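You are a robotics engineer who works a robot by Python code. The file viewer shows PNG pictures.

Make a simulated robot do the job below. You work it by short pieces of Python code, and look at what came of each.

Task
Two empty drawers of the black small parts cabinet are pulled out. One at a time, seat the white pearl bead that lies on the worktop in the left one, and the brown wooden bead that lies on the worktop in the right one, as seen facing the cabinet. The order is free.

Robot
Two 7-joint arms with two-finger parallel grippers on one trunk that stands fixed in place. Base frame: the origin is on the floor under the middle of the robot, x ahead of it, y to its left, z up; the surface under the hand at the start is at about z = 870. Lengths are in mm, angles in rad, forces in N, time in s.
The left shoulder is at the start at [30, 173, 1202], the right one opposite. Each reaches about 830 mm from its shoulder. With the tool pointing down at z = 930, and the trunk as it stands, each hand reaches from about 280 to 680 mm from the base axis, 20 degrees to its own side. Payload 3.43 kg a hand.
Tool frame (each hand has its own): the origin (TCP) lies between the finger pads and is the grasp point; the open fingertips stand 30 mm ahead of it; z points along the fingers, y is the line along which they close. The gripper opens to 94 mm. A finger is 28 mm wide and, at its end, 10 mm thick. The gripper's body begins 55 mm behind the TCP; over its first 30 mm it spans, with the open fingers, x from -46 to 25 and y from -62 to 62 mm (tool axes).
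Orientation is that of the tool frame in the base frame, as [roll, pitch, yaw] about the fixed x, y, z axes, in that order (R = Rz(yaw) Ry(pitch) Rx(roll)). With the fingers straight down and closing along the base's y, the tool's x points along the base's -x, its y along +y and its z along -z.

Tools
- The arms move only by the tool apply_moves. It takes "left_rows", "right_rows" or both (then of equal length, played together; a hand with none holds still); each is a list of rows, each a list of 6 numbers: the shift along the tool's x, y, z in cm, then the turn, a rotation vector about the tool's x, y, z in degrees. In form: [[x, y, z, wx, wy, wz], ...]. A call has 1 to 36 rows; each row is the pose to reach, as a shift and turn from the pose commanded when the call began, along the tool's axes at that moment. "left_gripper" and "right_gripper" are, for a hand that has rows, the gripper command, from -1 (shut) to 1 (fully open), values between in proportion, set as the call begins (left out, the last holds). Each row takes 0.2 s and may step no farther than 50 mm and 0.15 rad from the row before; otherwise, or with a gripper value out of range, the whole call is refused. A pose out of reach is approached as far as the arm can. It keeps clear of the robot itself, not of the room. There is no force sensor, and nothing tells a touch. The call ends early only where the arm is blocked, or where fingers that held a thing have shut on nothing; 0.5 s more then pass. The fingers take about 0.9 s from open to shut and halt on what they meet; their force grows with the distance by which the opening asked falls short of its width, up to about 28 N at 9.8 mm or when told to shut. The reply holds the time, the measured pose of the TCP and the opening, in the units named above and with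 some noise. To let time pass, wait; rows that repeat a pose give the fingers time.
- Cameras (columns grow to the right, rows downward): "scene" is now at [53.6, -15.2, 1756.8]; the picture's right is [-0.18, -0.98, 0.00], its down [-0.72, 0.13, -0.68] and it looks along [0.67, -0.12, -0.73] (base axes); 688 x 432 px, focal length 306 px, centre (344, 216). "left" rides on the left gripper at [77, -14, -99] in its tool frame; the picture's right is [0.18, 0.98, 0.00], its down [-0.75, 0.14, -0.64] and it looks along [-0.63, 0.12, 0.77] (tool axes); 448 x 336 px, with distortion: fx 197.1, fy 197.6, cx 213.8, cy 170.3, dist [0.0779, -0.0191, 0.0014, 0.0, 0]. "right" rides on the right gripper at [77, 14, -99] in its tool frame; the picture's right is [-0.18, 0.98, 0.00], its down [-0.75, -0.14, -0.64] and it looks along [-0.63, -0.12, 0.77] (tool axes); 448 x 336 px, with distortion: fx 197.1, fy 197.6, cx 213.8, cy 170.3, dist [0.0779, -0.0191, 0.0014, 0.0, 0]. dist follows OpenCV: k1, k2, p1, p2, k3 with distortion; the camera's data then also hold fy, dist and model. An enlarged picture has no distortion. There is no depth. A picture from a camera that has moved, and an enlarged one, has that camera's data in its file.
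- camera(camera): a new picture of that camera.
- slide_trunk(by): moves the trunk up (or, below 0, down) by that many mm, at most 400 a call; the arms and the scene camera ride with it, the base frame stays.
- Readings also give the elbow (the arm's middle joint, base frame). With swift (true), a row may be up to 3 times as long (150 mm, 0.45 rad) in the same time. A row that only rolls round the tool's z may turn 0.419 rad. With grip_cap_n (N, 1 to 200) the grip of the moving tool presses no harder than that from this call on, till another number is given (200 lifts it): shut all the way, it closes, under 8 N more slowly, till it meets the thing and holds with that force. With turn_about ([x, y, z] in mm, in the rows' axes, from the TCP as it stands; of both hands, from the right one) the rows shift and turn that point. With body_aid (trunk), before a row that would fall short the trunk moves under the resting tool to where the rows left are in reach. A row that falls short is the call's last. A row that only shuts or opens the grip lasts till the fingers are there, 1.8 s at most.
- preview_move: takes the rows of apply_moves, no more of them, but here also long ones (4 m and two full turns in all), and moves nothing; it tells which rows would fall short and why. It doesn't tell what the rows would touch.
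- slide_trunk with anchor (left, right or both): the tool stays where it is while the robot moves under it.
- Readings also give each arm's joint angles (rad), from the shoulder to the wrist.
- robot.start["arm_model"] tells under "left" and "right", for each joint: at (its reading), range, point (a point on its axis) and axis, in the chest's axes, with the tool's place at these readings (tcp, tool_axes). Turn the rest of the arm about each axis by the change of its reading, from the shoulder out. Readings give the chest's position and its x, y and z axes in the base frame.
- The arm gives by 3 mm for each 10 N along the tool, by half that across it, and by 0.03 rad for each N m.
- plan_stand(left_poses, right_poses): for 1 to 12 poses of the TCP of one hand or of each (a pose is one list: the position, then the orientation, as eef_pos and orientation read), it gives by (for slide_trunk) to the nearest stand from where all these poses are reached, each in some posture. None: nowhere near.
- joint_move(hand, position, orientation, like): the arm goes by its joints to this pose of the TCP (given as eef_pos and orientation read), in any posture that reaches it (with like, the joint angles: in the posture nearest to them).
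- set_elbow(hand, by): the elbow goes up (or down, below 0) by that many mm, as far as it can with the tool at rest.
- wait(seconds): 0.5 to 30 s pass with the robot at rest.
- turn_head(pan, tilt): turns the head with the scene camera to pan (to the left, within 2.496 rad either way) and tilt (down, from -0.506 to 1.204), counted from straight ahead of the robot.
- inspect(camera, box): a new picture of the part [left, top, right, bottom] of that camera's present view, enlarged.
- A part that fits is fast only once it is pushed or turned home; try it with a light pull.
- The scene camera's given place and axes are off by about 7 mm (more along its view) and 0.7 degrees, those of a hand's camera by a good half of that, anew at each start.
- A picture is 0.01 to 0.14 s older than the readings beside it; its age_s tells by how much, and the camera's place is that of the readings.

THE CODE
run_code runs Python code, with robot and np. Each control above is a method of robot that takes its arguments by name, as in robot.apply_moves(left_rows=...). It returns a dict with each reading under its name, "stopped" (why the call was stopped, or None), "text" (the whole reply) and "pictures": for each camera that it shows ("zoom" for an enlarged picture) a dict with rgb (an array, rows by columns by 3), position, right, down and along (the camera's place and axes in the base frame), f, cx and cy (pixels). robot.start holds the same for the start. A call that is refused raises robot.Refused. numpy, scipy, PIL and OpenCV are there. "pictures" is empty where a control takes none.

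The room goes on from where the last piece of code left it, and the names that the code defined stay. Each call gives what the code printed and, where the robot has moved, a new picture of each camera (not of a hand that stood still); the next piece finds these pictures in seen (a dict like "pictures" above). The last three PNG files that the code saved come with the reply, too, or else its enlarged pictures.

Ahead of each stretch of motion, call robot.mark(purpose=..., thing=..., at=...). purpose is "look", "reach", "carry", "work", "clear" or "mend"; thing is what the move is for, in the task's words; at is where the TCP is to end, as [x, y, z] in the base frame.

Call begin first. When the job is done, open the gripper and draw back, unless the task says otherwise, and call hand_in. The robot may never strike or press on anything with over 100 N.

Request:
begin()

```text
The code runs in /workdir/runs/start0.
time_s: 0.0
left_eef_pos: [456.7, 278.9, 1079.5]
left_orientation: [-3.141, 0.0, 3.142]
left_grip_width: 94.2
left_joint angles: [0.133, 0.471, -0.042, 1.775, -0.428, 0.881, 0.105]
left_elbow: [206.6, 290.9, 1448.2]
right_eef_pos: [506.9, -180.3, 1146.6]
right_orientation: [3.141, 0.002, -3.141]
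right_grip_width: 94.0
right_joint angles: [-0.147, 0.564, -0.075, 1.506, -0.344, 1.127, 0.241]
right_elbow: [231.4, -233.7, 1451.6]
trunk travel left (down, up): [-319.0, 91.0]
chest position: [-0.2, 0.4, 1202.0]
chest axes: [[1.0, -0.0002, 0.0], [0.0002, 1.0, 0.0], [0.0, 0.0, 1.0]]
head pan, tilt: [-0.18, 0.824]
at 0 s; pictures: scene, right, left
```

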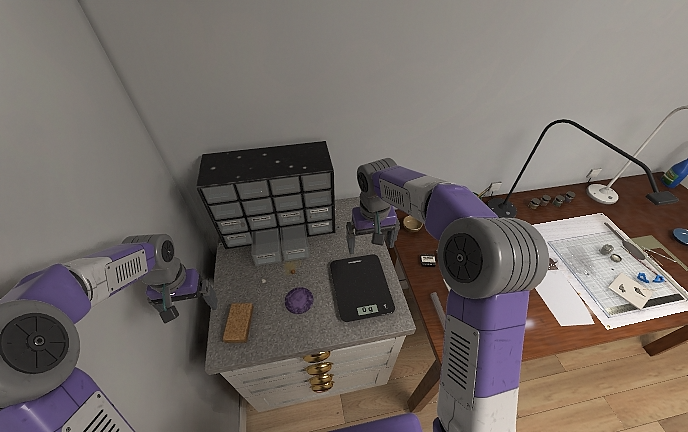

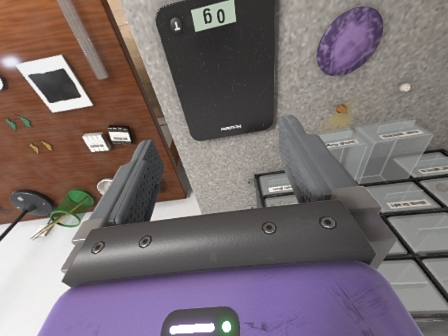

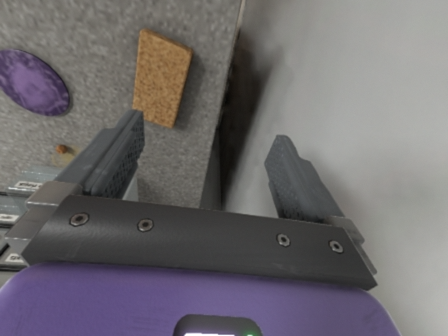

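```python
from PIL import Image
S=robot.start
print(S.keys())
for k,p in S['pictures'].items():
    print(k,{a:b for a,b in p.items() if a!='rgb'})
z1=robot.inspect(camera='scene',box=[180,130,360,330])
z2=robot.inspect(camera='scene',box=[230,215,330,300])
z3=robot.inspect(camera='right',box=[290,50,448,210])
for z in (z1,z2,z3):
    print(z['text']); print({a:(b if a!='rgb' else b.shape) for a,b in z['pictures']['zoom'].items()})
print(S['arm_model'])
```

```text
dict_keys(['stopped', 'text', 'time_s', 'left_eef_pos', 'left_orientation', 'left_grip_width', 'left_joint angles', 'left_elbow', 'right_eef_pos', 'right_orientation', 'right_grip_width', 'right_joint angles', 'right_elbow', 'trunk travel left (down, up)', 'chest position', 'chest axes', 'head pan, tilt', 'pictures', 'arm_model'])
scene {'position': array([  53.6,  -15.2, 1756.8]), 'right': array([-0.1793, -0.9838,  0.    ]), 'down': array([-0.7222,  0.1316, -0.6791]), 'along': array([ 0.6681, -0.1217, -0.7341]), 'f': 306.4, 'cx': 344.0, 'cy': 216.0, 'age_s': 0.022}
right {'position': array([ 429.6, -166.2, 1246.4]), 'right': array([1.840e-01, 9.829e-01, 3.000e-04]), 'down': array([ 0.7544, -0.1415,  0.641 ]), 'along': array([ 0.6301, -0.1178, -0.7675]), 'f': 197.1, 'cx': 213.8, 'cy': 170.3, 'fy': 197.6, 'dist': array([ 0.0779, -0.0191,  0.0014,  0.    ,  0.    ]), 'model': 'radial', 'age_s': 0.045}
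left {'position': array([ 379.3,  263.7, 1179.2]), 'right': array([-1.831e-01,  9.831e-01, -4.000e-04]), 'down': array([0.7539, 0.1407, 0.6418]), 'along': array([ 0.6309,  0.1172, -0.7669]), 'f': 197.1, 'cx': 213.8, 'cy': 170.3, 'fy': 197.6, 'dist': array([ 0.0779, -0.0191,  0.0014,  0.    ,  0.    ]), 'model': 'radial', 'age_s': 0.031}
2.16 times; it has an f, cx and cy of its own
{'position': array([  53.6,  -15.2, 1756.8]), 'right': array([-0.1793, -0.9838,  0.    ]), 'down': array([-0.7222,  0.1316, -0.6791]), 'along': array([ 0.6681, -0.1217, -0.7341]), 'f': 661.9, 'cx': 503.8, 'cy': 185.8, 'age_s': 0.022, 'rgb': (432, 688, 3)}
5.08 times; it has an f, cx and cy of its own
{'position': array([  53.6,  -15.2, 1756.8]), 'right': array([-0.1793, -0.9838,  0.    ]), 'down': array([-0.7222,  0.1316, -0.6791]), 'along': array([ 0.6681, -0.1217, -0.7341]), 'f': 1557.4, 'cx': 669.3, 'cy': 5.1, 'age_s': 0.022, 'rgb': (432, 688, 3)}
2.14 times; it has an f, cx and cy of its own
{'position': array([ 429.6, -166.2, 1246.4]), 'right': array([1.840e-01, 9.829e-01, 3.000e-04]), 'down': array([ 0.7544, -0.1415,  0.641 ]), 'along': array([ 0.6301, -0.1178, -0.7675]), 'f': 422.2, 'cx': -23.2, 'cy': 249.3, 'age_s': 0.045, 'rgb': (333, 448, 3)}
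{'left': {'at': [0.13195, 0.47211, -0.04154, 1.77448, -0.42813, 0.88104, 0.10402], 'range': [[-2.25147, 2.25147], [-1.46608, 2.05949], [-2.56563, 2.56563], [0.03491, 2.56563], [-2.86234, 2.86234], [-2.00713, 2.00713], [-3.00197, 3.00197]], 'point': [[30.0, 119.2, -148.5], [30.0, 173.4, 0.0], [73.6, 208.4, 78.9], [206.4, 289.8, 246.0], [301.5, 294.7, 210.4], [456.8, 278.4, 81.6], [456.8, 278.4, 11.6]], 'axis': [[0.0, 0.3429, 0.9394], [-0.1316, 0.9312, -0.3399], [-0.4508, -0.3616, -0.8161], [-0.1681, 0.9323, -0.3202], [-0.7674, 0.0801, 0.6362], [0.1039, 0.9946, 0.0], [-0.0002, 0.0, 1.0]], 'slides': [False, False, False, False, False, False, False], 'tcp': [456.8, 278.4, -123.4], 'tool_axes': [[-1.0, 0.0001, -0.0002], [0.0001, 1.0, 0.0], [0.0002, 0.0, -1.0]]}, 'right': {'at': [-0.14608, 0.56357, -0.07418, 1.50622, -0.34348, 1.12678, 0.24016], 'range': [[-2.25147, 2.25147], [-1.46608, 2.05949], [-2.56563, 2.56563], [0.03491, 2.56563], [-2.86234, 2.86234], [-2.00713, 2.00713], [-3.00197, 3.00197]], 'point': [[30.0, -119.2, -148.5], [30.0, -173.4, 0.0], [81.1, -194.4, 79.4], [230.4, -235.2, 247.5], [330.7, -223.0, 236.7], [508.2, -179.5, 149.8], [508.2, -179.5, 79.8]], 'axis': [[0.0, 0.3429, -0.9394], [-0.1456, 0.9294, 0.3392], [0.5285, -0.2168, 0.8208], [-0.0832, 0.949, 0.3042], [0.8772, 0.2146, -0.4296], [-0.2376, 0.9714, 0.0001], [0.0001, 0.0001, -1.0]], 'slides': [False, False, False, False, False, False, False], 'tcp': [508.2, -179.5, -55.2], 'tool_axes': [[-1.0, 0.0003, -0.0001], [0.0003, 1.0, 0.0001], [0.0001, 0.0001, -1.0]]}}
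at 0 s; pictures: 002_zoom.png, 003_zoom.png, 004_zoom.png
```

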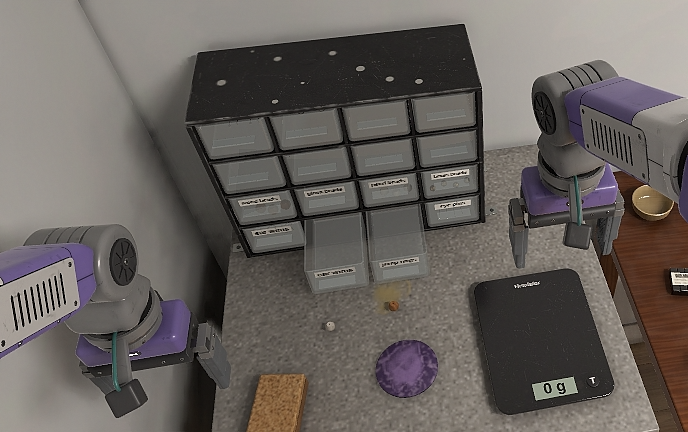

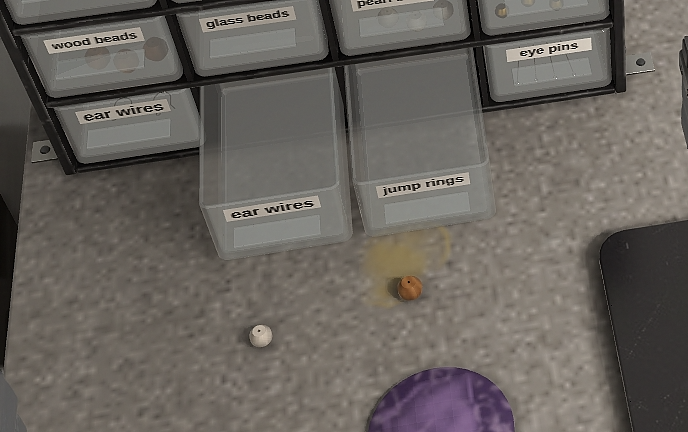

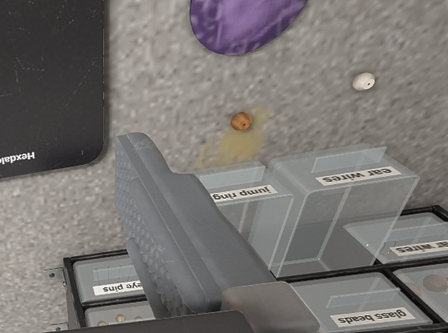

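```python
import cv2
def ray(p,u,v):
    if 'dist' in p:
        K=np.array([[p['f'],0,p['cx']],[0,p.get('fy',p['f']),p['cy']],[0,0,1]])
        x,y=cv2.undistortPoints(np.array([[[u,v]]],float),K,np.array(p['dist']))[0,0]
    else:
        x=(u-p['cx'])/p['f']; y=(v-p['cy'])/p['f']
    d=p['along']+x*p['right']+y*p['down']
    return np.array(p['position'],float), d/np.linalg.norm(d)
def onz(p,u,v,z):
    o,d=ray(p,u,v); return o+d*(z-o[2])/d[2]
def tri(*rs):
    A=np.zeros((3,3));b=np.zeros(3)
    for o,d in rs:
        M=np.eye(3)-np.outer(d,d);A+=M;b+=M@o
    x=np.linalg.solve(A,b)
    return x,[round(float(np.linalg.norm(np.cross(x-o,d))),1) for o,d in rs]
def proj(p,X):
    X=np.array(X,float)-p['position']
    x=X@p['right']/(X@p['along']);y=X@p['down']/(X@p['along'])
    if 'dist' in p:
        k1,k2,p1,p2,k3=p['dist'];r2=x*x+y*y;s=1+k1*r2+k2*r2*r2+k3*r2**3
        x,y=x*s+2*p1*x*y+p2*(r2+2*x*x),y*s+p1*(r2+2*y*y)+2*p2*x*y
    return np.array([p['cx']+p['f']*x,p['cy']+p.get('fy',p['f'])*y])
np.set_printoptions(precision=2,suppress=True)
Z1,Z2,Z3=[z['pictures']['zoom'] for z in (z1,z2,z3)]
print('white',tri(ray(Z2,260.7,335.5),ray(Z3,364,81.5)))
print('brown',tri(ray(Z2,410,288),ray(Z3,241,121.5)))
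print('white',onz(Z2,260.7,335.5,877),onz(Z3,364,81.5,877))
print('brown',onz(Z2,410,288,878),onz(Z3,241,121.5,878))
Z4=robot.inspect(camera='left',box=[0,100,150,280])['pictures']['zoom']
Z5=robot.inspect(camera='scene',box=[243,215,315,285])['pictures']['zoom']
Z6=robot.inspect(camera='right',box=[315,100,440,195])['pictures']['zoom']
def big(p,name,s=2):
    Image.fromarray(p['rgb']).resize((p['rgb'].shape[1]*s,p['rgb'].shape[0]*s),Image.BICUBIC).save(name)
big(Z4,'a.png');big(Z5,'b.png');big(Z6,'c.png',3)
```

```text
white (array([620.61, 150.78, 863.71]), [3.8, 3.8])
brown (array([641.64,  52.84, 860.14]), [3.9, 3.9])
white [616.57 149.43 877.  ] [609.97 137.37 877.  ]
brown [634.47  52.45 878.  ] [627.68  40.77 878.  ]
at 0 s; pictures: a.png, b.png, c.png
```

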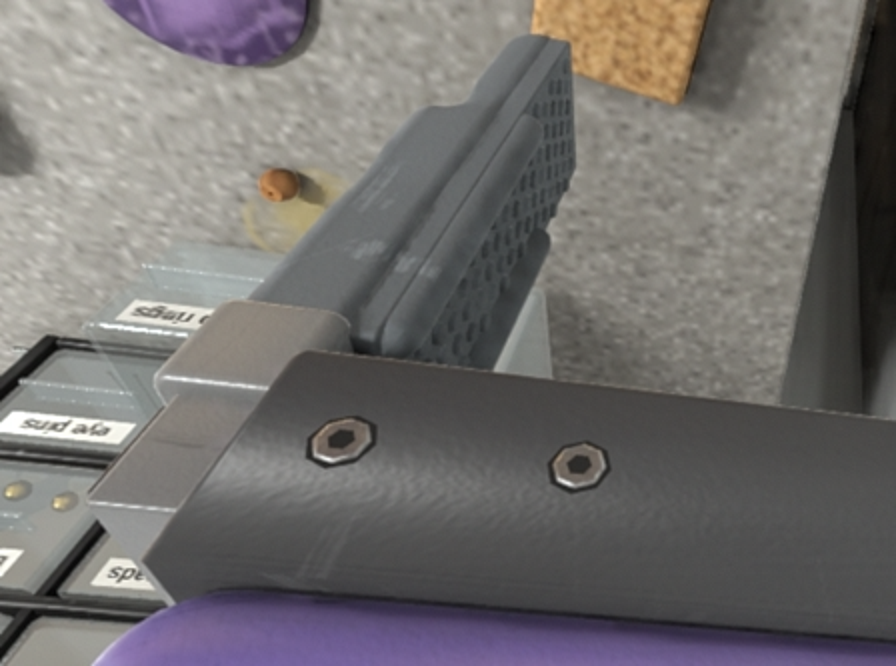

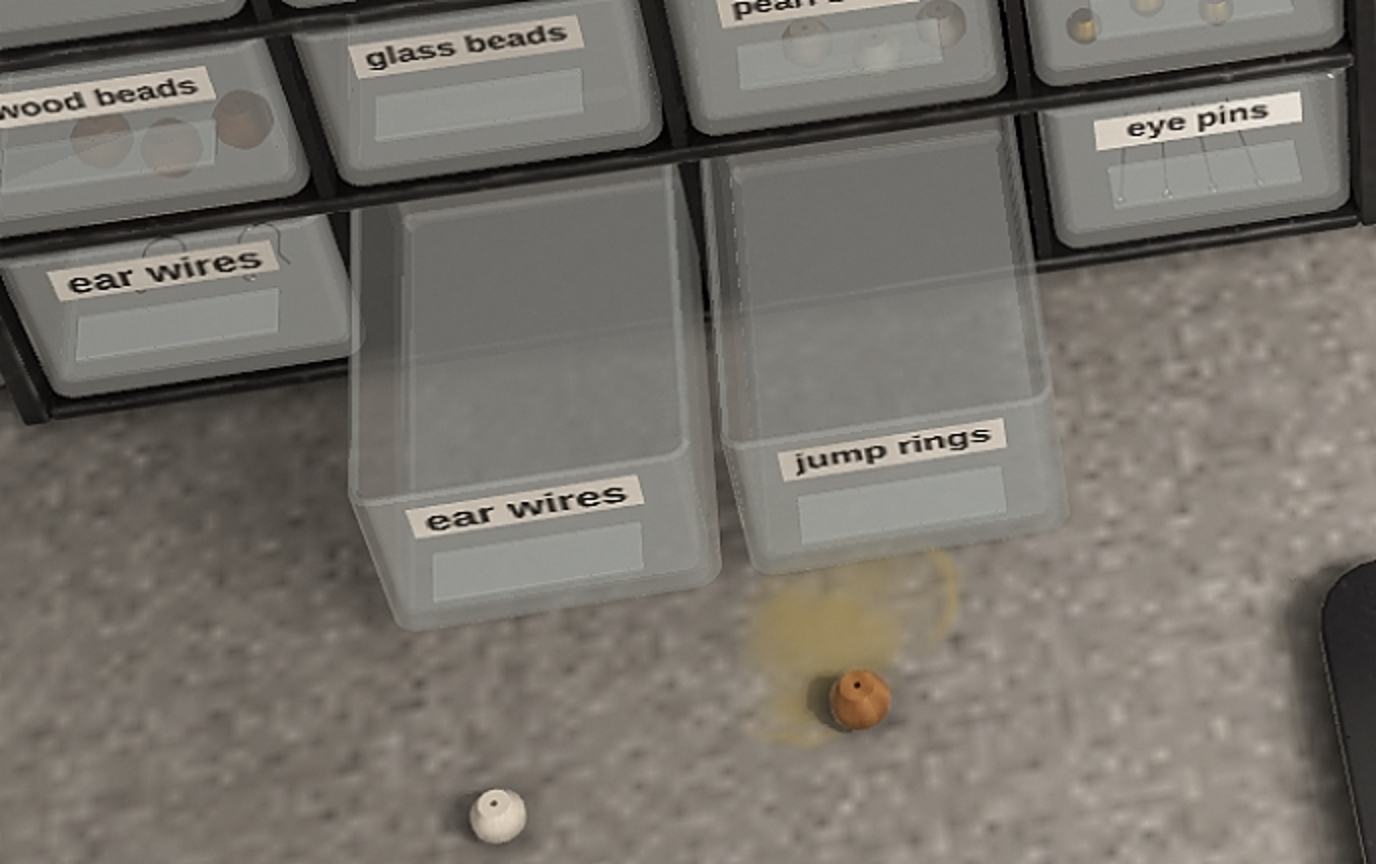

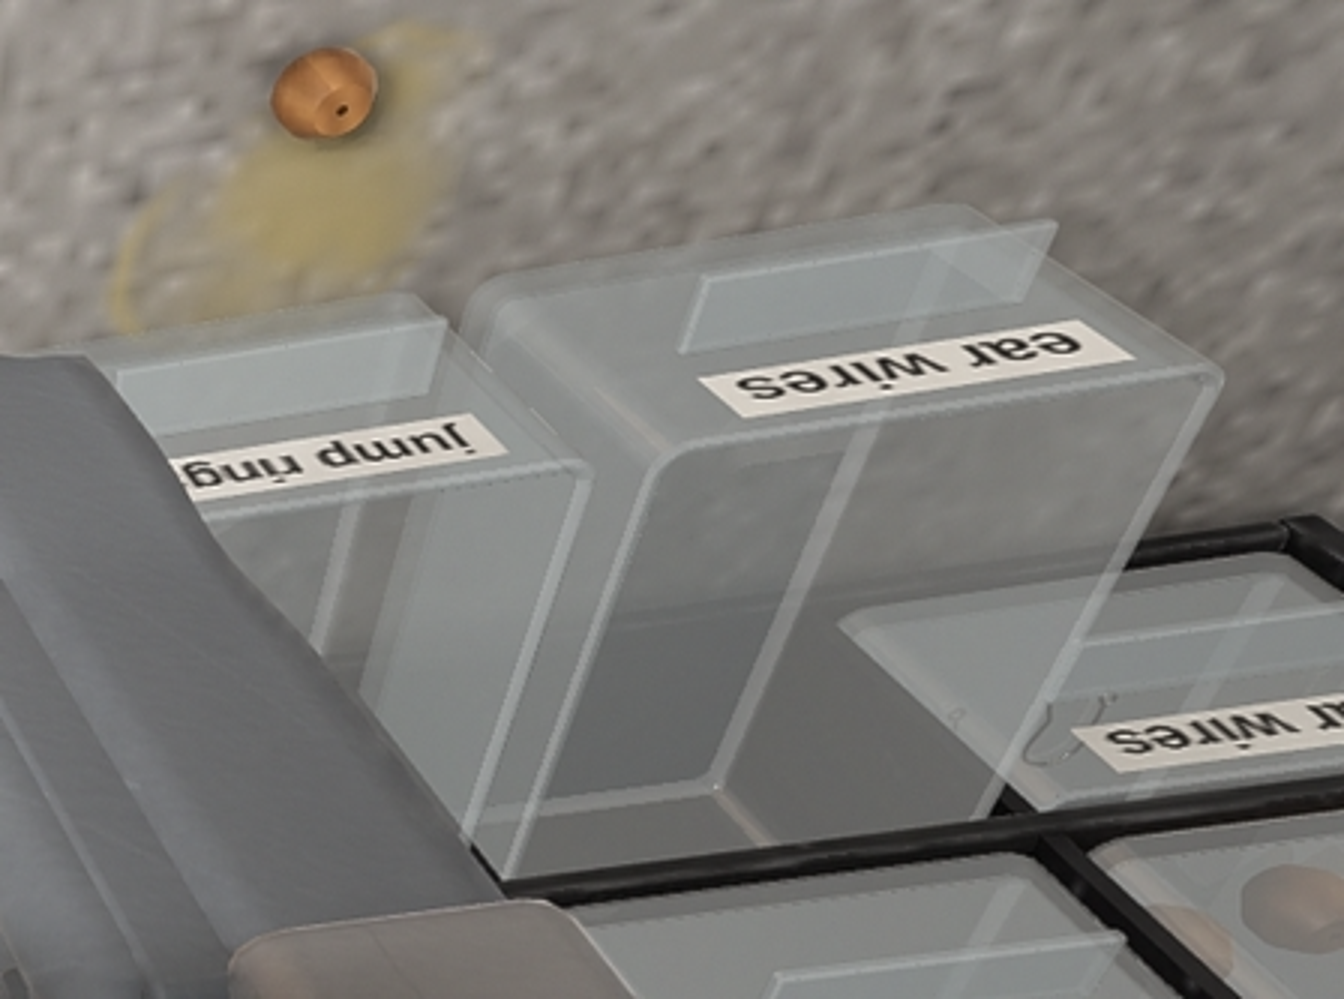

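```python
def r(p,u,v,s=1): return ray(p,(u+.5)/s-.5,(v+.5)/s-.5)
print('brown LR',tri(r(Z4,279,185,2),r(Z6,324,94,3)))
print('brown LS',tri(r(Z4,279,185,2),r(Z5,860,699,2)))
print('brown RS',tri(r(Z6,324,94,3),r(Z5,860,699,2)))
print('all',tri(r(Z4,279,185,2),r(Z6,324,94,3),r(Z5,860,699,2)))
pts={'L front-left top':((352,500),(1225,372)),'L front-right top':((688,452),(660,450)),
'L back-right top':((673,168),(510,875)),'L back-left top':((352,211),(982,815)),
'R front-left top':((724,445),(592,465)),'R back-left top':((704,162),(465,835)),
'label TL':((406,510),(1134,357)),'label TR':((637,476),(744,417)),'label BL':((417,538),(1081,320)),'label BR':((644,505),(698,378)),
'L front-left bottom':((402,632),(965,203)),'L front-right bottom':((720,582),(478,280)),
'cab bottom left':((30,423),(1320,514))}
for k,(a,b) in pts.items(): print(k,tri(r(Z5,*a,2),r(Z6,*b,3)))
print('jump label TR',tri(r(Z5,1003,419,2),r(Z4,116,321,2)))
for z in (920,925):
  for a in [(724,445),(1050,396),(1005,120),(704,162)]:
    print(z,onz(Z5,a[0]/2,a[1]/2,z))
# cabinet top
for z in (1090,1110,1130):
    print(z,onz(Z1,186,122,z),onz(Z1,481,87,z))
print(onz(Z1,247,257,865),onz(Z1,485,222,865))
for n,p,w,X in (('white',Z5,55/2,[620,150,870]),('brown',Z5,61/2,[640,50,870])):
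    print(n,w/p['f']*((np.array(X)-p['position'])@p['along']))
```

```text
brown LR (array([625.77,  38.82, 880.88]), [0.1, 0.1])
brown LS (array([617.19,  50.35, 897.55]), [4.0, 4.0])
brown RS (array([641.93,  53.01, 859.53]), [4.4, 4.4])
all (array([626.48,  43.98, 883.16]), [4.2, 5.7, 9.1])
L front-left top (array([686.3 , 178.09, 925.73]), [2.9, 2.9])
L front-right top (array([688.25,  89.69, 922.45]), [3.2, 3.2])
L back-right top (array([793.99,  90.74, 921.46]), [1.6, 1.6])
L back-left top (array([793.66, 181.67, 921.77]), [1.8, 1.8])
R front-left top (array([690.99,  80.3 , 920.05]), [3.0, 3.0])
R back-left top (array([791.54,  82.91, 917.52]), [6.7, 6.7])
label TL (array([682.63, 164.5 , 922.67]), [3.0, 3.0])
label TR (array([684.77, 103.8 , 920.34]), [2.8, 2.8])
label BL (array([681.81, 163.98, 910.79]), [3.0, 3.0])
label BR (array([684.9 , 104.07, 906.7 ]), [2.9, 2.9])
L front-left bottom (array([685.34, 177.62, 863.21]), [3.4, 3.4])
L front-right bottom (array([687.  ,  89.74, 861.56]), [3.7, 3.7])
cab bottom left (array([782.83, 287.54, 858.28]), [3.0, 3.0])
jump label TR (array([660.6 ,   2.7 , 951.65]), [4.4, 4.4])
920 [694.59  80.3  920.  ]
920 [695.26  -8.8  920.  ]
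920 [798.37  -6.04 920.  ]
920 [797.86  81.57 920.  ]
925 [690.76  79.73 925.  ]
925 [691.43  -8.84 925.  ]
925 [793.92  -6.1  925.  ]
925 [793.41  80.99 925.  ]
1090 [ 875.13  321.84 1090.  ] [ 877.79 -128.44 1090.  ]
1110 [ 850.49  311.73 1110.  ] [ 853.06 -125.04 1110.  ]
1130 [ 825.85  301.62 1130.  ] [ 828.34 -121.65 1130.  ]
[782.79 287.7  865.  ] [ 786.35 -115.29  865.  ]
white 14.676363790186123
brown 16.689184560067684
at 0 s; pictures: none, as the robot has not moved
```

```python
Z7=robot.inspect(camera='left',box=[70,100,170,210])['pictures']['zoom']
Z8=robot.inspect(camera='left',box=[250,120,370,240])['pictures']['zoom']
Z9=robot.inspect(camera='scene',box=[120,225,235,330])['pictures']['zoom']
big(Z7,'a.png',3);big(Z8,'b.png',3);big(Z9,'c.png',2)
```

```text
at 0 s; pictures: a.png, b.png, c.png
```

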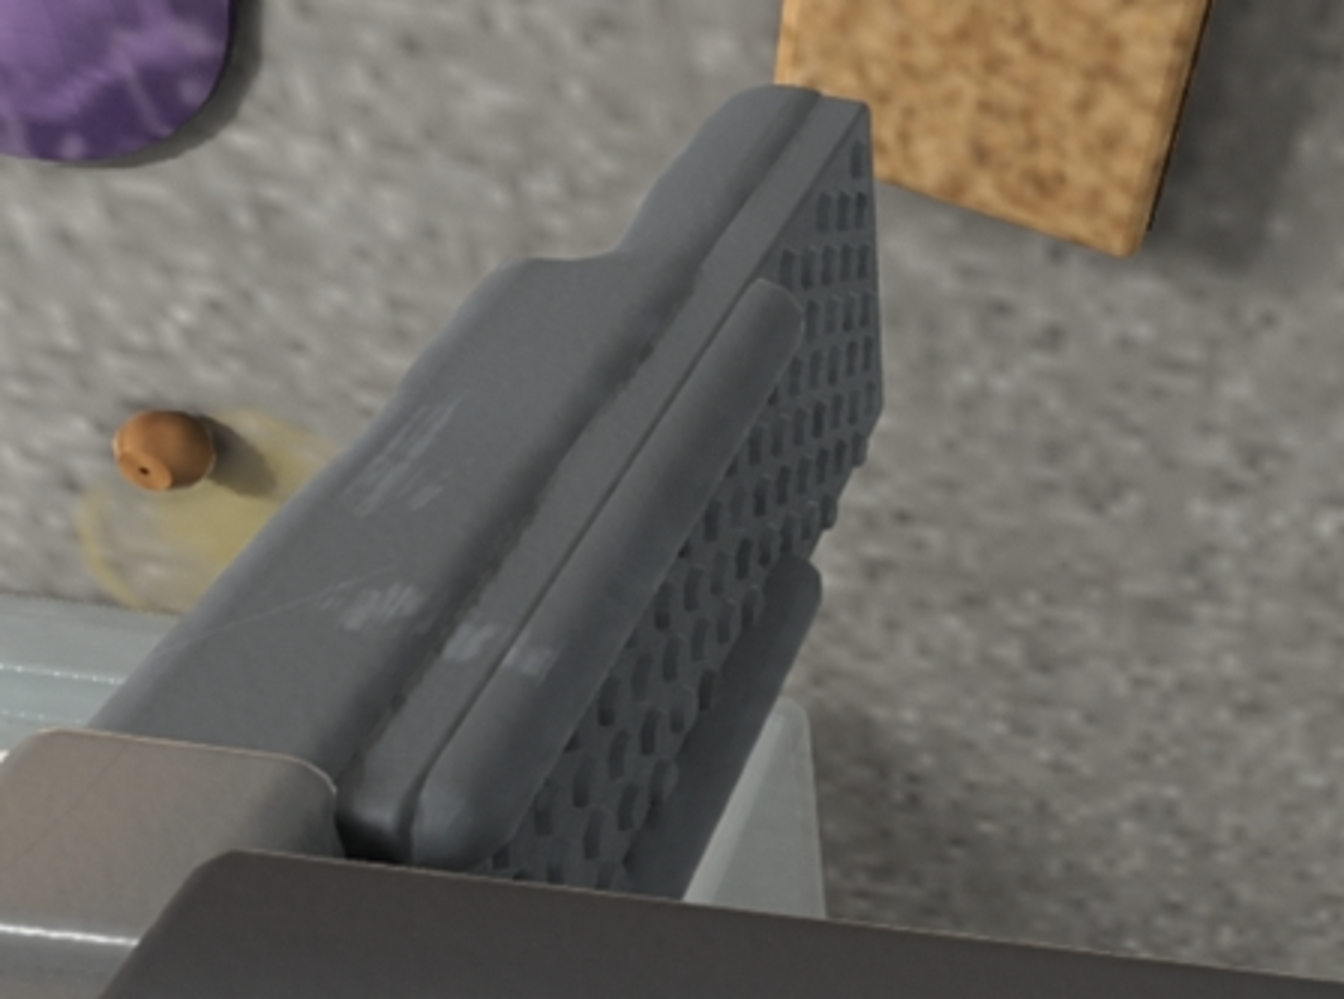

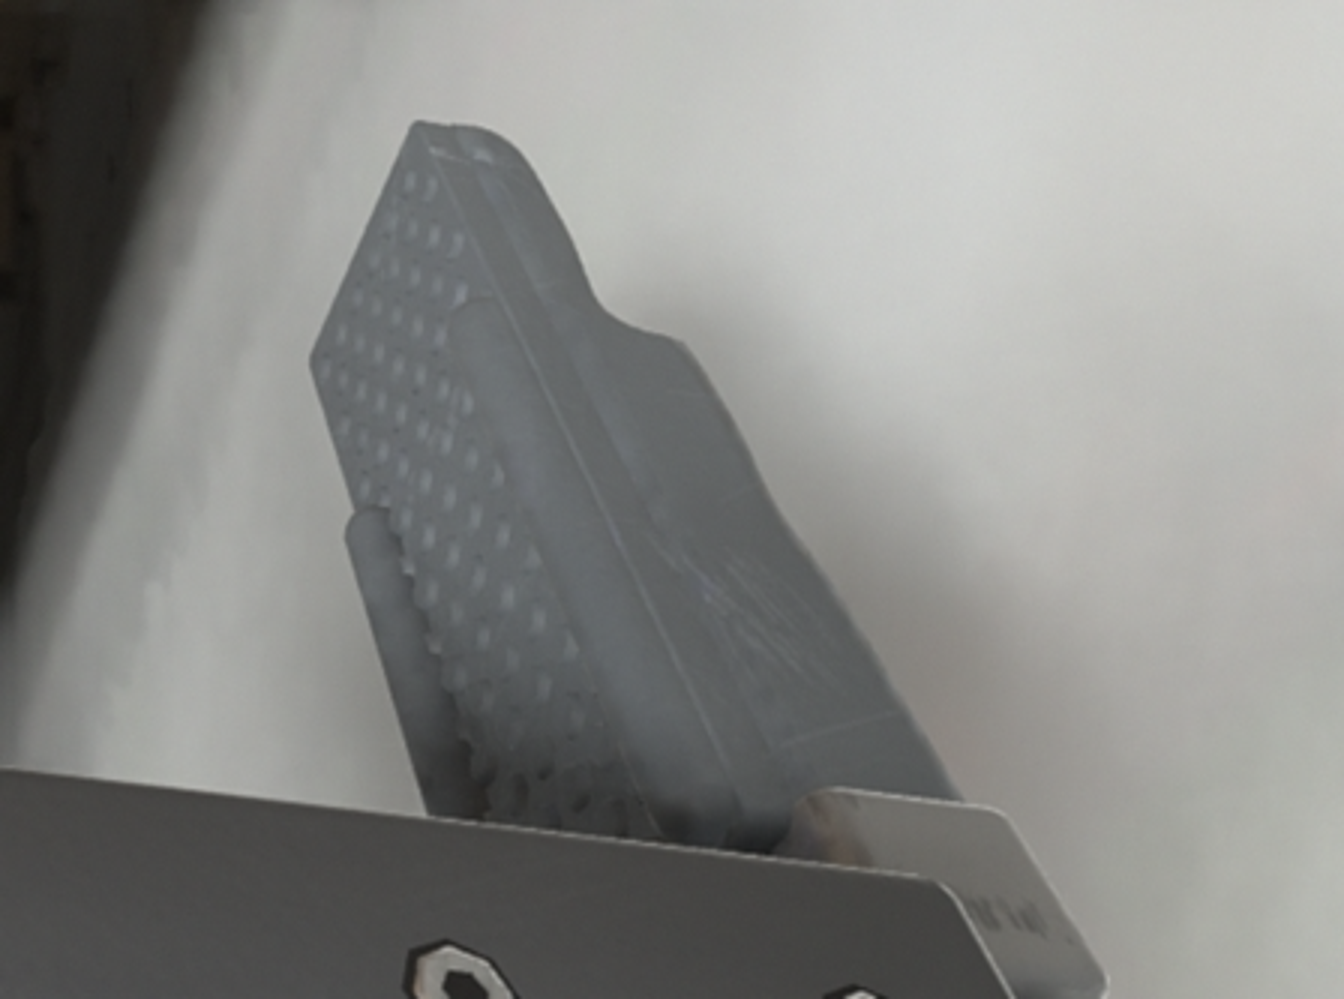

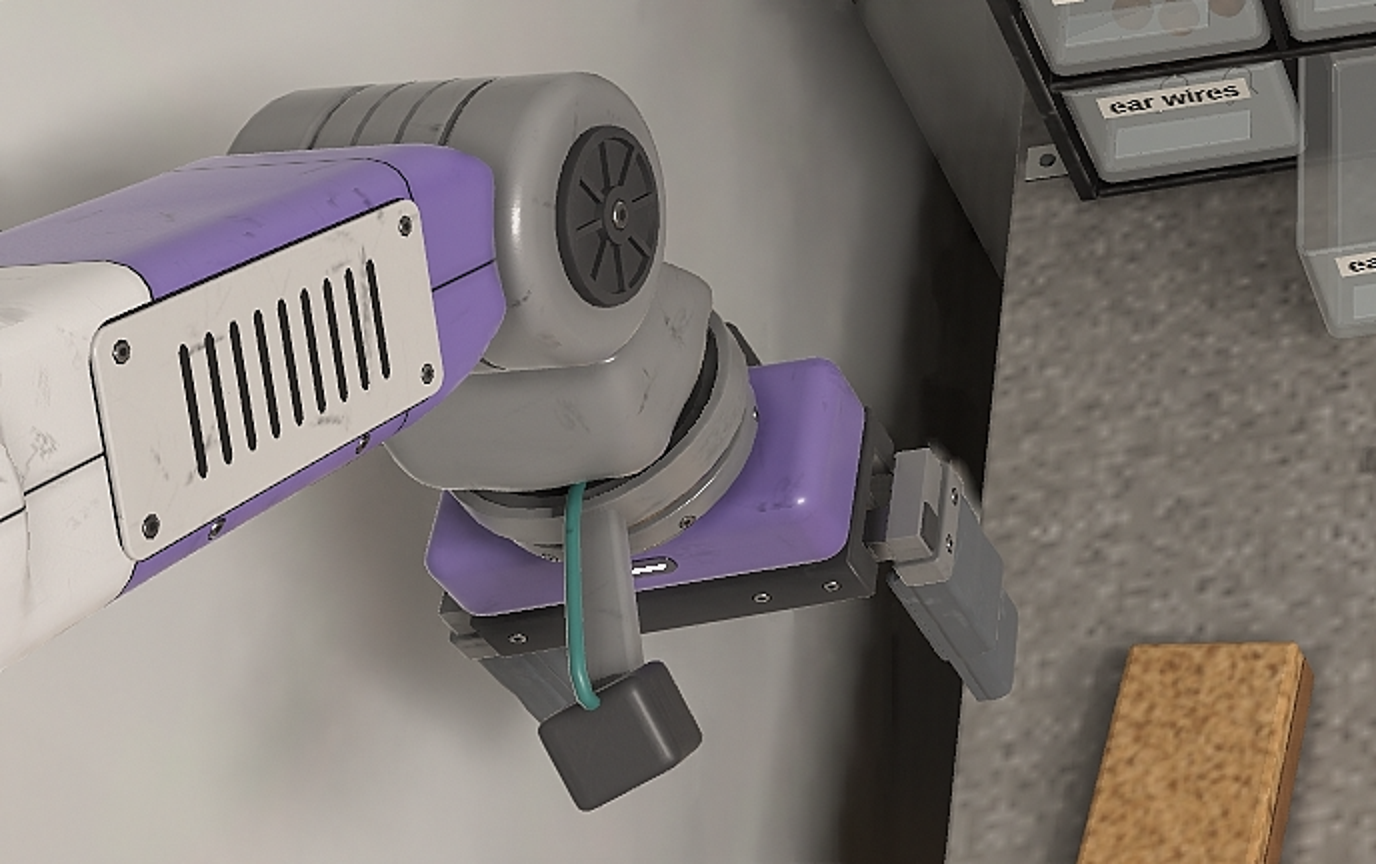

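```python
from scipy.spatial.transform import Rotation as Rot, Slerp
def pose(s,h='left'): return np.array(s[h+'_eef_pos'],float),Rot.from_euler('xyz',s[h+'_orientation']).as_matrix()
p0,R0=pose(S)
def tool_on(p,u,v,s,ax,val,P=None):
    pp,RR=P if P is not None else (p0,R0)
    o,d=r(p,u,v,s);o=RR.T@(o-pp);d=RR.T@d
    return o+d*(val-o[ax])/d[ax]
for y in (47,48,49):
  print(y)
  for uv in [(868,102),(883,412),(765,280),(415,830)]: print(' A',tool_on(Z7,*uv,3,1,-y))
  for uv in [(415,121),(310,360),(495,298)]: print(' B',tool_on(Z8,*uv,3,1,y))
for uv in [(868,102),(745,88),(620,250),(510,262),(90,725),(40,730),(330,780)]: print('side',tool_on(Z7,*uv,3,0,14))
def Rt(t,yaw=0,roll=0):
    return Rot.from_euler('z',yaw,degrees=True).as_matrix()@Rot.from_euler('y',-t,degrees=True).as_matrix()@Rot.from_euler('x',roll,degrees=True).as_matrix()@np.diag([-1.,1,-1])
def P6(g,R,off=(0,0,25)): return list(np.array(g)-R@np.array(off))+list(Rot.from_matrix(R).as_euler('xyz'))
print(Rt(20))
for tp,td in ((8,25),(8,28),(8,30),(10,33),(10,36)):
    ps=[P6([610,137,877],Rt(tp)),P6([628,40,877],Rt(tp)),P6([730,121,886],Rt(td)),P6([733,24,886],Rt(td)),P6([715,24,960],Rt(td))]
    print(tp,td,robot.plan_stand(left_poses=ps)['text'])
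# drawers from the right hand's camera alone
for z in (934,938):
  for k in ['L front-left top','L front-right top','L back-right top','L back-left top','R front-left top']:
    b=pts[k][1];print(z,k,onz(Z6,b[0]/3,b[1]/3,z))
for k in ['L front-left bottom','L front-right bottom','cab bottom left']:
    b=pts[k][1];print(k,onz(Z6,b[0]/3,b[1]/3,875 if k[0]=='L' else 870))
```

```text
47
 A [ 22.37 -47.    11.74]
 A [ -1.8  -47.    12.11]
 A [ 21.22 -47.    -9.53]
 A [ 20.98 -47.   -51.67]
 B [10.04 47.   36.44]
 B [-18.46  47.    36.36]
 B [ 9.49 47.    9.09]
48
 A [ 20.64 -48.    15.25]
 A [ -4.29 -48.    15.62]
 A [ 19.45 -48.    -6.69]
 A [ 19.2  -48.   -50.16]
 B [ 8.96 48.   38.62]
 B [-20.    48.    38.54]
 B [ 8.4  48.   10.84]
49
 A [ 18.91 -49.    18.76]
 A [ -6.78 -49.    19.14]
 A [ 17.68 -49.    -3.85]
 A [ 17.43 -49.   -48.64]
 B [ 7.88 49.   40.81]
 B [-21.54  49.    40.73]
 B [ 7.31 49.   12.58]
side [ 14.   -51.83  28.7 ]
side [ 14.   -60.31  27.59]
side [ 14.   -60.13   2.87]
side [ 14.   -65.35  -0.47]
side [ 14.   -65.85 -42.09]
side [ 14.   -67.48 -42.73]
side [ 14.   -55.39 -43.52]
[[-0.94  0.    0.34]
 [ 0.    1.    0.  ]
 [-0.34  0.   -0.94]]
8 25 by: None
8 28 by: None
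8 30 by: None
10 33 by: None
10 36 by: -100.0
934 L front-left top [676.32 167.71 934.  ]
934 L front-right top [675.33  79.4  934.  ]
934 L back-right top [778.04  80.73 934.  ]
934 L back-left top [777.82 168.08 934.  ]
934 R front-left top [676.43  68.77 934.  ]
938 L front-left top [673.16 163.43 938.  ]
938 L front-right top [672.18  76.25 938.  ]
938 L back-right top [773.58  77.56 938.  ]
938 L back-left top [773.36 163.8  938.  ]
938 R front-left top [673.27  65.76 938.  ]
L front-left bottom [673.8  165.37 875.  ]
L front-right bottom [673.96  79.35 875.  ]
cab bottom left [768.56 272.31 870.  ]
at 0 s; pictures: scene
```

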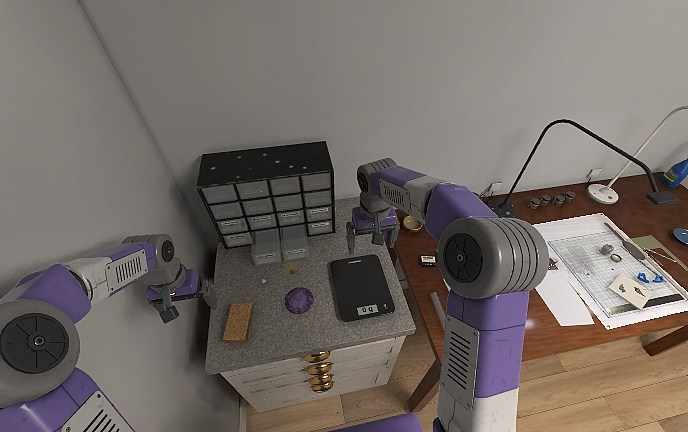

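```python
M=S['arm_model']
def fk(q,h='left',chest=np.array([0,0,1202.])):
    m=M[h];T=np.eye(4);out=[]
    for i in range(7):
        a=np.array(m['axis'][i]);a/=np.linalg.norm(a);p=np.array(m['point'][i])
        out.append(T[:3,:3]@p+T[:3,3]+chest)
        R=Rot.from_rotvec(a*(q[i]-m['at'][i])).as_matrix();E=np.eye(4);E[:3,:3]=R;E[:3,3]=p-R@p;T=T@E
    return T[:3,:3]@np.array(m['tcp'])+T[:3,3]+chest,T[:3,:3]@np.array(m['tool_axes']).T,out
for e in (0.035,0.2,0.3,0.4,0.5,0.6,0.8,1.0):
    q=list(M['left']['at']);q[3]=e;_,_,o=fk(q);print(e,np.linalg.norm(o[5]-o[1]))
def wd(g,R,dz=0,sy=173.4): return np.linalg.norm(np.array(g)-R@np.array([0,0,230.])-np.array([30,sy,1202+dz]))
for name,g,ts in (('white',[610,137,877],(0,5,10)),('brown',[628,40,877],(5,8,12)),('L',[728,121,886],(24,27,30,33)),('R',[728,30,886],(27,30,33,36)),('Rabove',[705,30,960],(25,28,31,34))):
    for t in ts:
        print(name,t,round(wd(g,Rt(t),-110)),robot.plan_stand(left_poses=[P6(g,Rt(t))])['text'])
```

```text
0.035 621.1693562740943
0.2 624.0172131966076
0.3 623.6805452041558
0.4 621.7874217111571
0.5 618.3425967588797
0.6 613.3547217483508
0.8 598.8037821141726
1.0 578.2807582400197
white 0 581 by: -100.0
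white 5 561 by: -100.0
white 10 541 by: -100.0
brown 5 593 by: None
brown 8 582 by: -100.0
brown 12 566 by: -100.0
L 24 607 by: None
L 27 596 by: None
L 30 585 by: -100.0
L 33 575 by: -100.0
R 27 611 by: None
R 30 600 by: None
R 33 591 by: -100.0
R 36 581 by: -100.0
Rabove 25 600 by: None
Rabove 28 589 by: 0.0
Rabove 31 578 by: 0.0
Rabove 34 568 by: 0.0
at 0 s; pictures: scene
```

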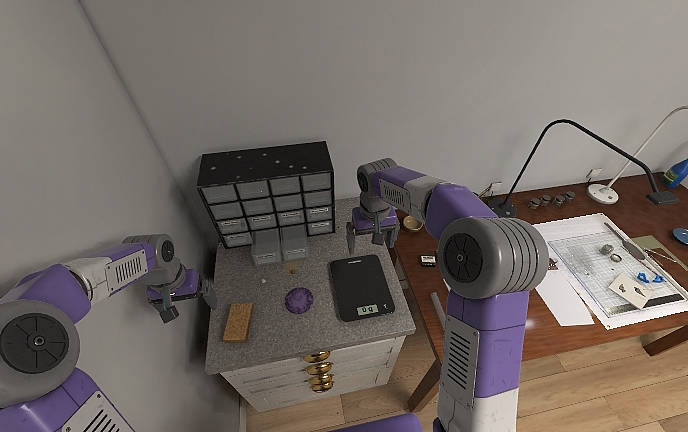

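```python
def row(pc,Rc,p,R):
    return [float(x) for x in list(Rc.T@(np.array(p)-pc)/10)+list(np.degrees(Rot.from_matrix(Rc.T@R).as_rotvec()))]
for g,t in (([728,30,886],36),([728,30,886],33),([728,30,886],30),([728,30,886],27),([728,121,886],27),([728,121,886],24),([628,40,877],5),([610,137,877],0)):
    R=Rt(t);p=np.array(g)-R@np.array([0,0,25.])
    print(g,t,round(wd(g,R,0)),robot.preview_move(left_rows=[row(p0,R0,p,R)])['text'])
```

```text
[728, 30, 886] 36 595 every row is in reach
[728, 30, 886] 33 603 every row is in reach
[728, 30, 886] 30 612 every row is in reach
[728, 30, 886] 27 621 every row is in reach
[728, 121, 886] 27 606 every row is in reach
[728, 121, 886] 24 616 every row is in reach
[628, 40, 877] 5 601 every row is in reach
[610, 137, 877] 0 589 every row is in reach
at 0 s; pictures: scene
```

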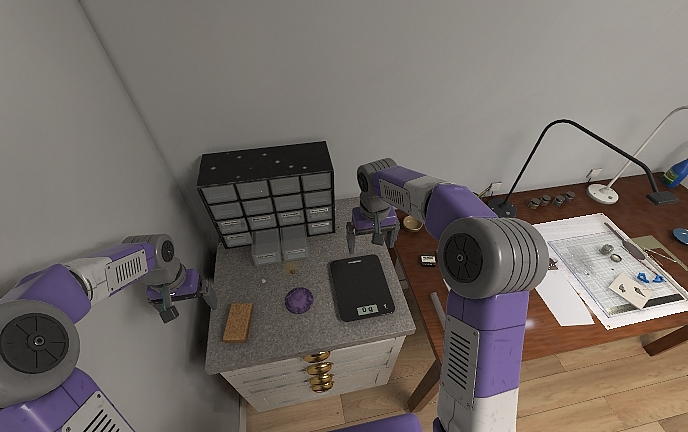

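```python
def mosaic(cam,f=600,boxes=None,name=None):
    W,H=(448,336) if cam!='scene' else (688,432)
    if boxes is None: boxes=[[x,y,x+160,y+120] for x in (0,144,288) for y in (0,90,180)]
    zs=[robot.inspect(camera=cam,box=b)['pictures']['zoom'] for b in boxes]
    x0=min(-z['cx']/z['f'] for z in zs);x1=max((z['rgb'].shape[1]-z['cx'])/z['f'] for z in zs)
    y0=min(-z['cy']/z['f'] for z in zs);y1=max((z['rgb'].shape[0]-z['cy'])/z['f'] for z in zs)
    w,h=int((x1-x0)*f),int((y1-y0)*f);cx,cy=-x0*f,-y0*f
    img=np.zeros((h,w,3),np.uint8)
    for z in zs:
        s=f/z['f'];A=np.array([[s,0,cx-s*(z['cx']-.5)],[0,s,cy-s*(z['cy']-.5)]])
        t=cv2.warpAffine(z['rgb'],A,(w,h),flags=cv2.INTER_CUBIC,borderMode=cv2.BORDER_REPLICATE)
        m=cv2.warpAffine(np.ones(z['rgb'].shape[:2],np.uint8),A,(w,h),flags=cv2.INTER_NEAREST)>0
        img[m]=t[m]
    out={k:np.mean([z[k] for z in zs],0) for k in ('position','right','down','along')}
    out.update(f=f,cx=cx,cy=cy,rgb=img)
    if name: Image.fromarray(img).save(name)
    return out
ML0=mosaic('left',name='a.png');MR0=mosaic('right')
robot.mark(purpose='reach',thing='white pearl bead',at=[457,279,980])
s1=robot.slide_trunk(by=-100)
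print(s1['text'])
ML1=mosaic('left',name='b.png');MR1=mosaic('right',name='c.png')
for m in (ML0,ML1,MR0,MR1): print({k:v for k,v in m.items() if k!='rgb'},m['rgb'].shape)
```

```text
time_s: 1.8
left_eef_pos: [456.3, 278.6, 979.3]
left_orientation: [-3.141, 0.002, 3.142]
left_grip_width: 94.2
left_joint angles: [0.131, 0.471, -0.042, 1.773, -0.428, 0.881, 0.103]
left_elbow: [206.4, 288.9, 1348.8]
right_eef_pos: [508.9, -179.9, 1047.5]
right_orientation: [3.141, 0.004, -3.141]
right_grip_width: 94.0
right_joint angles: [-0.148, 0.562, -0.079, 1.506, -0.34, 1.126, 0.239]
right_elbow: [231.6, -230.5, 1350.2]
trunk travel left (down, up): [-219.0, 191.0]
chest position: [-0.2, 0.9, 1102.8]
chest axes: [[1.0, 0.0, 0.0001], [0.0, 1.0, 0.0], [-0.0001, 0.0, 1.0]]
head pan, tilt: [-0.18, 0.824]
{'position': array([ 379.3,  263.7, 1179.2]), 'right': array([-0.18,  0.98, -0.  ]), 'down': array([0.75, 0.14, 0.64]), 'along': array([ 0.63,  0.12, -0.77]), 'f': 600, 'cx': 629.157667386609, 'cy': 497.21925133689837} (881, 1298, 3)
{'position': array([ 380.2,  261.9, 1079.4]), 'right': array([-0.18,  0.98, -0.  ]), 'down': array([0.75, 0.14, 0.64]), 'along': array([ 0.63,  0.12, -0.76]), 'f': 600, 'cx': 629.157667386609, 'cy': 497.21925133689837} (881, 1298, 3)
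{'position': array([ 429.6, -166.2, 1246.4]), 'right': array([0.18, 0.98, 0.  ]), 'down': array([ 0.75, -0.14,  0.64]), 'along': array([ 0.63, -0.12, -0.77]), 'f': 600, 'cx': 629.157667386609, 'cy': 497.21925133689837} (881, 1298, 3)
{'position': array([ 429.8, -166.1, 1145.8]), 'right': array([0.19, 0.98, 0.  ]), 'down': array([ 0.75, -0.14,  0.64]), 'along': array([ 0.63, -0.12, -0.77]), 'f': 600, 'cx': 629.157667386609, 'cy': 497.21925133689837} (881, 1298, 3)
at 2 s; pictures: scene, right, left, a.png, b.png, c.png
```

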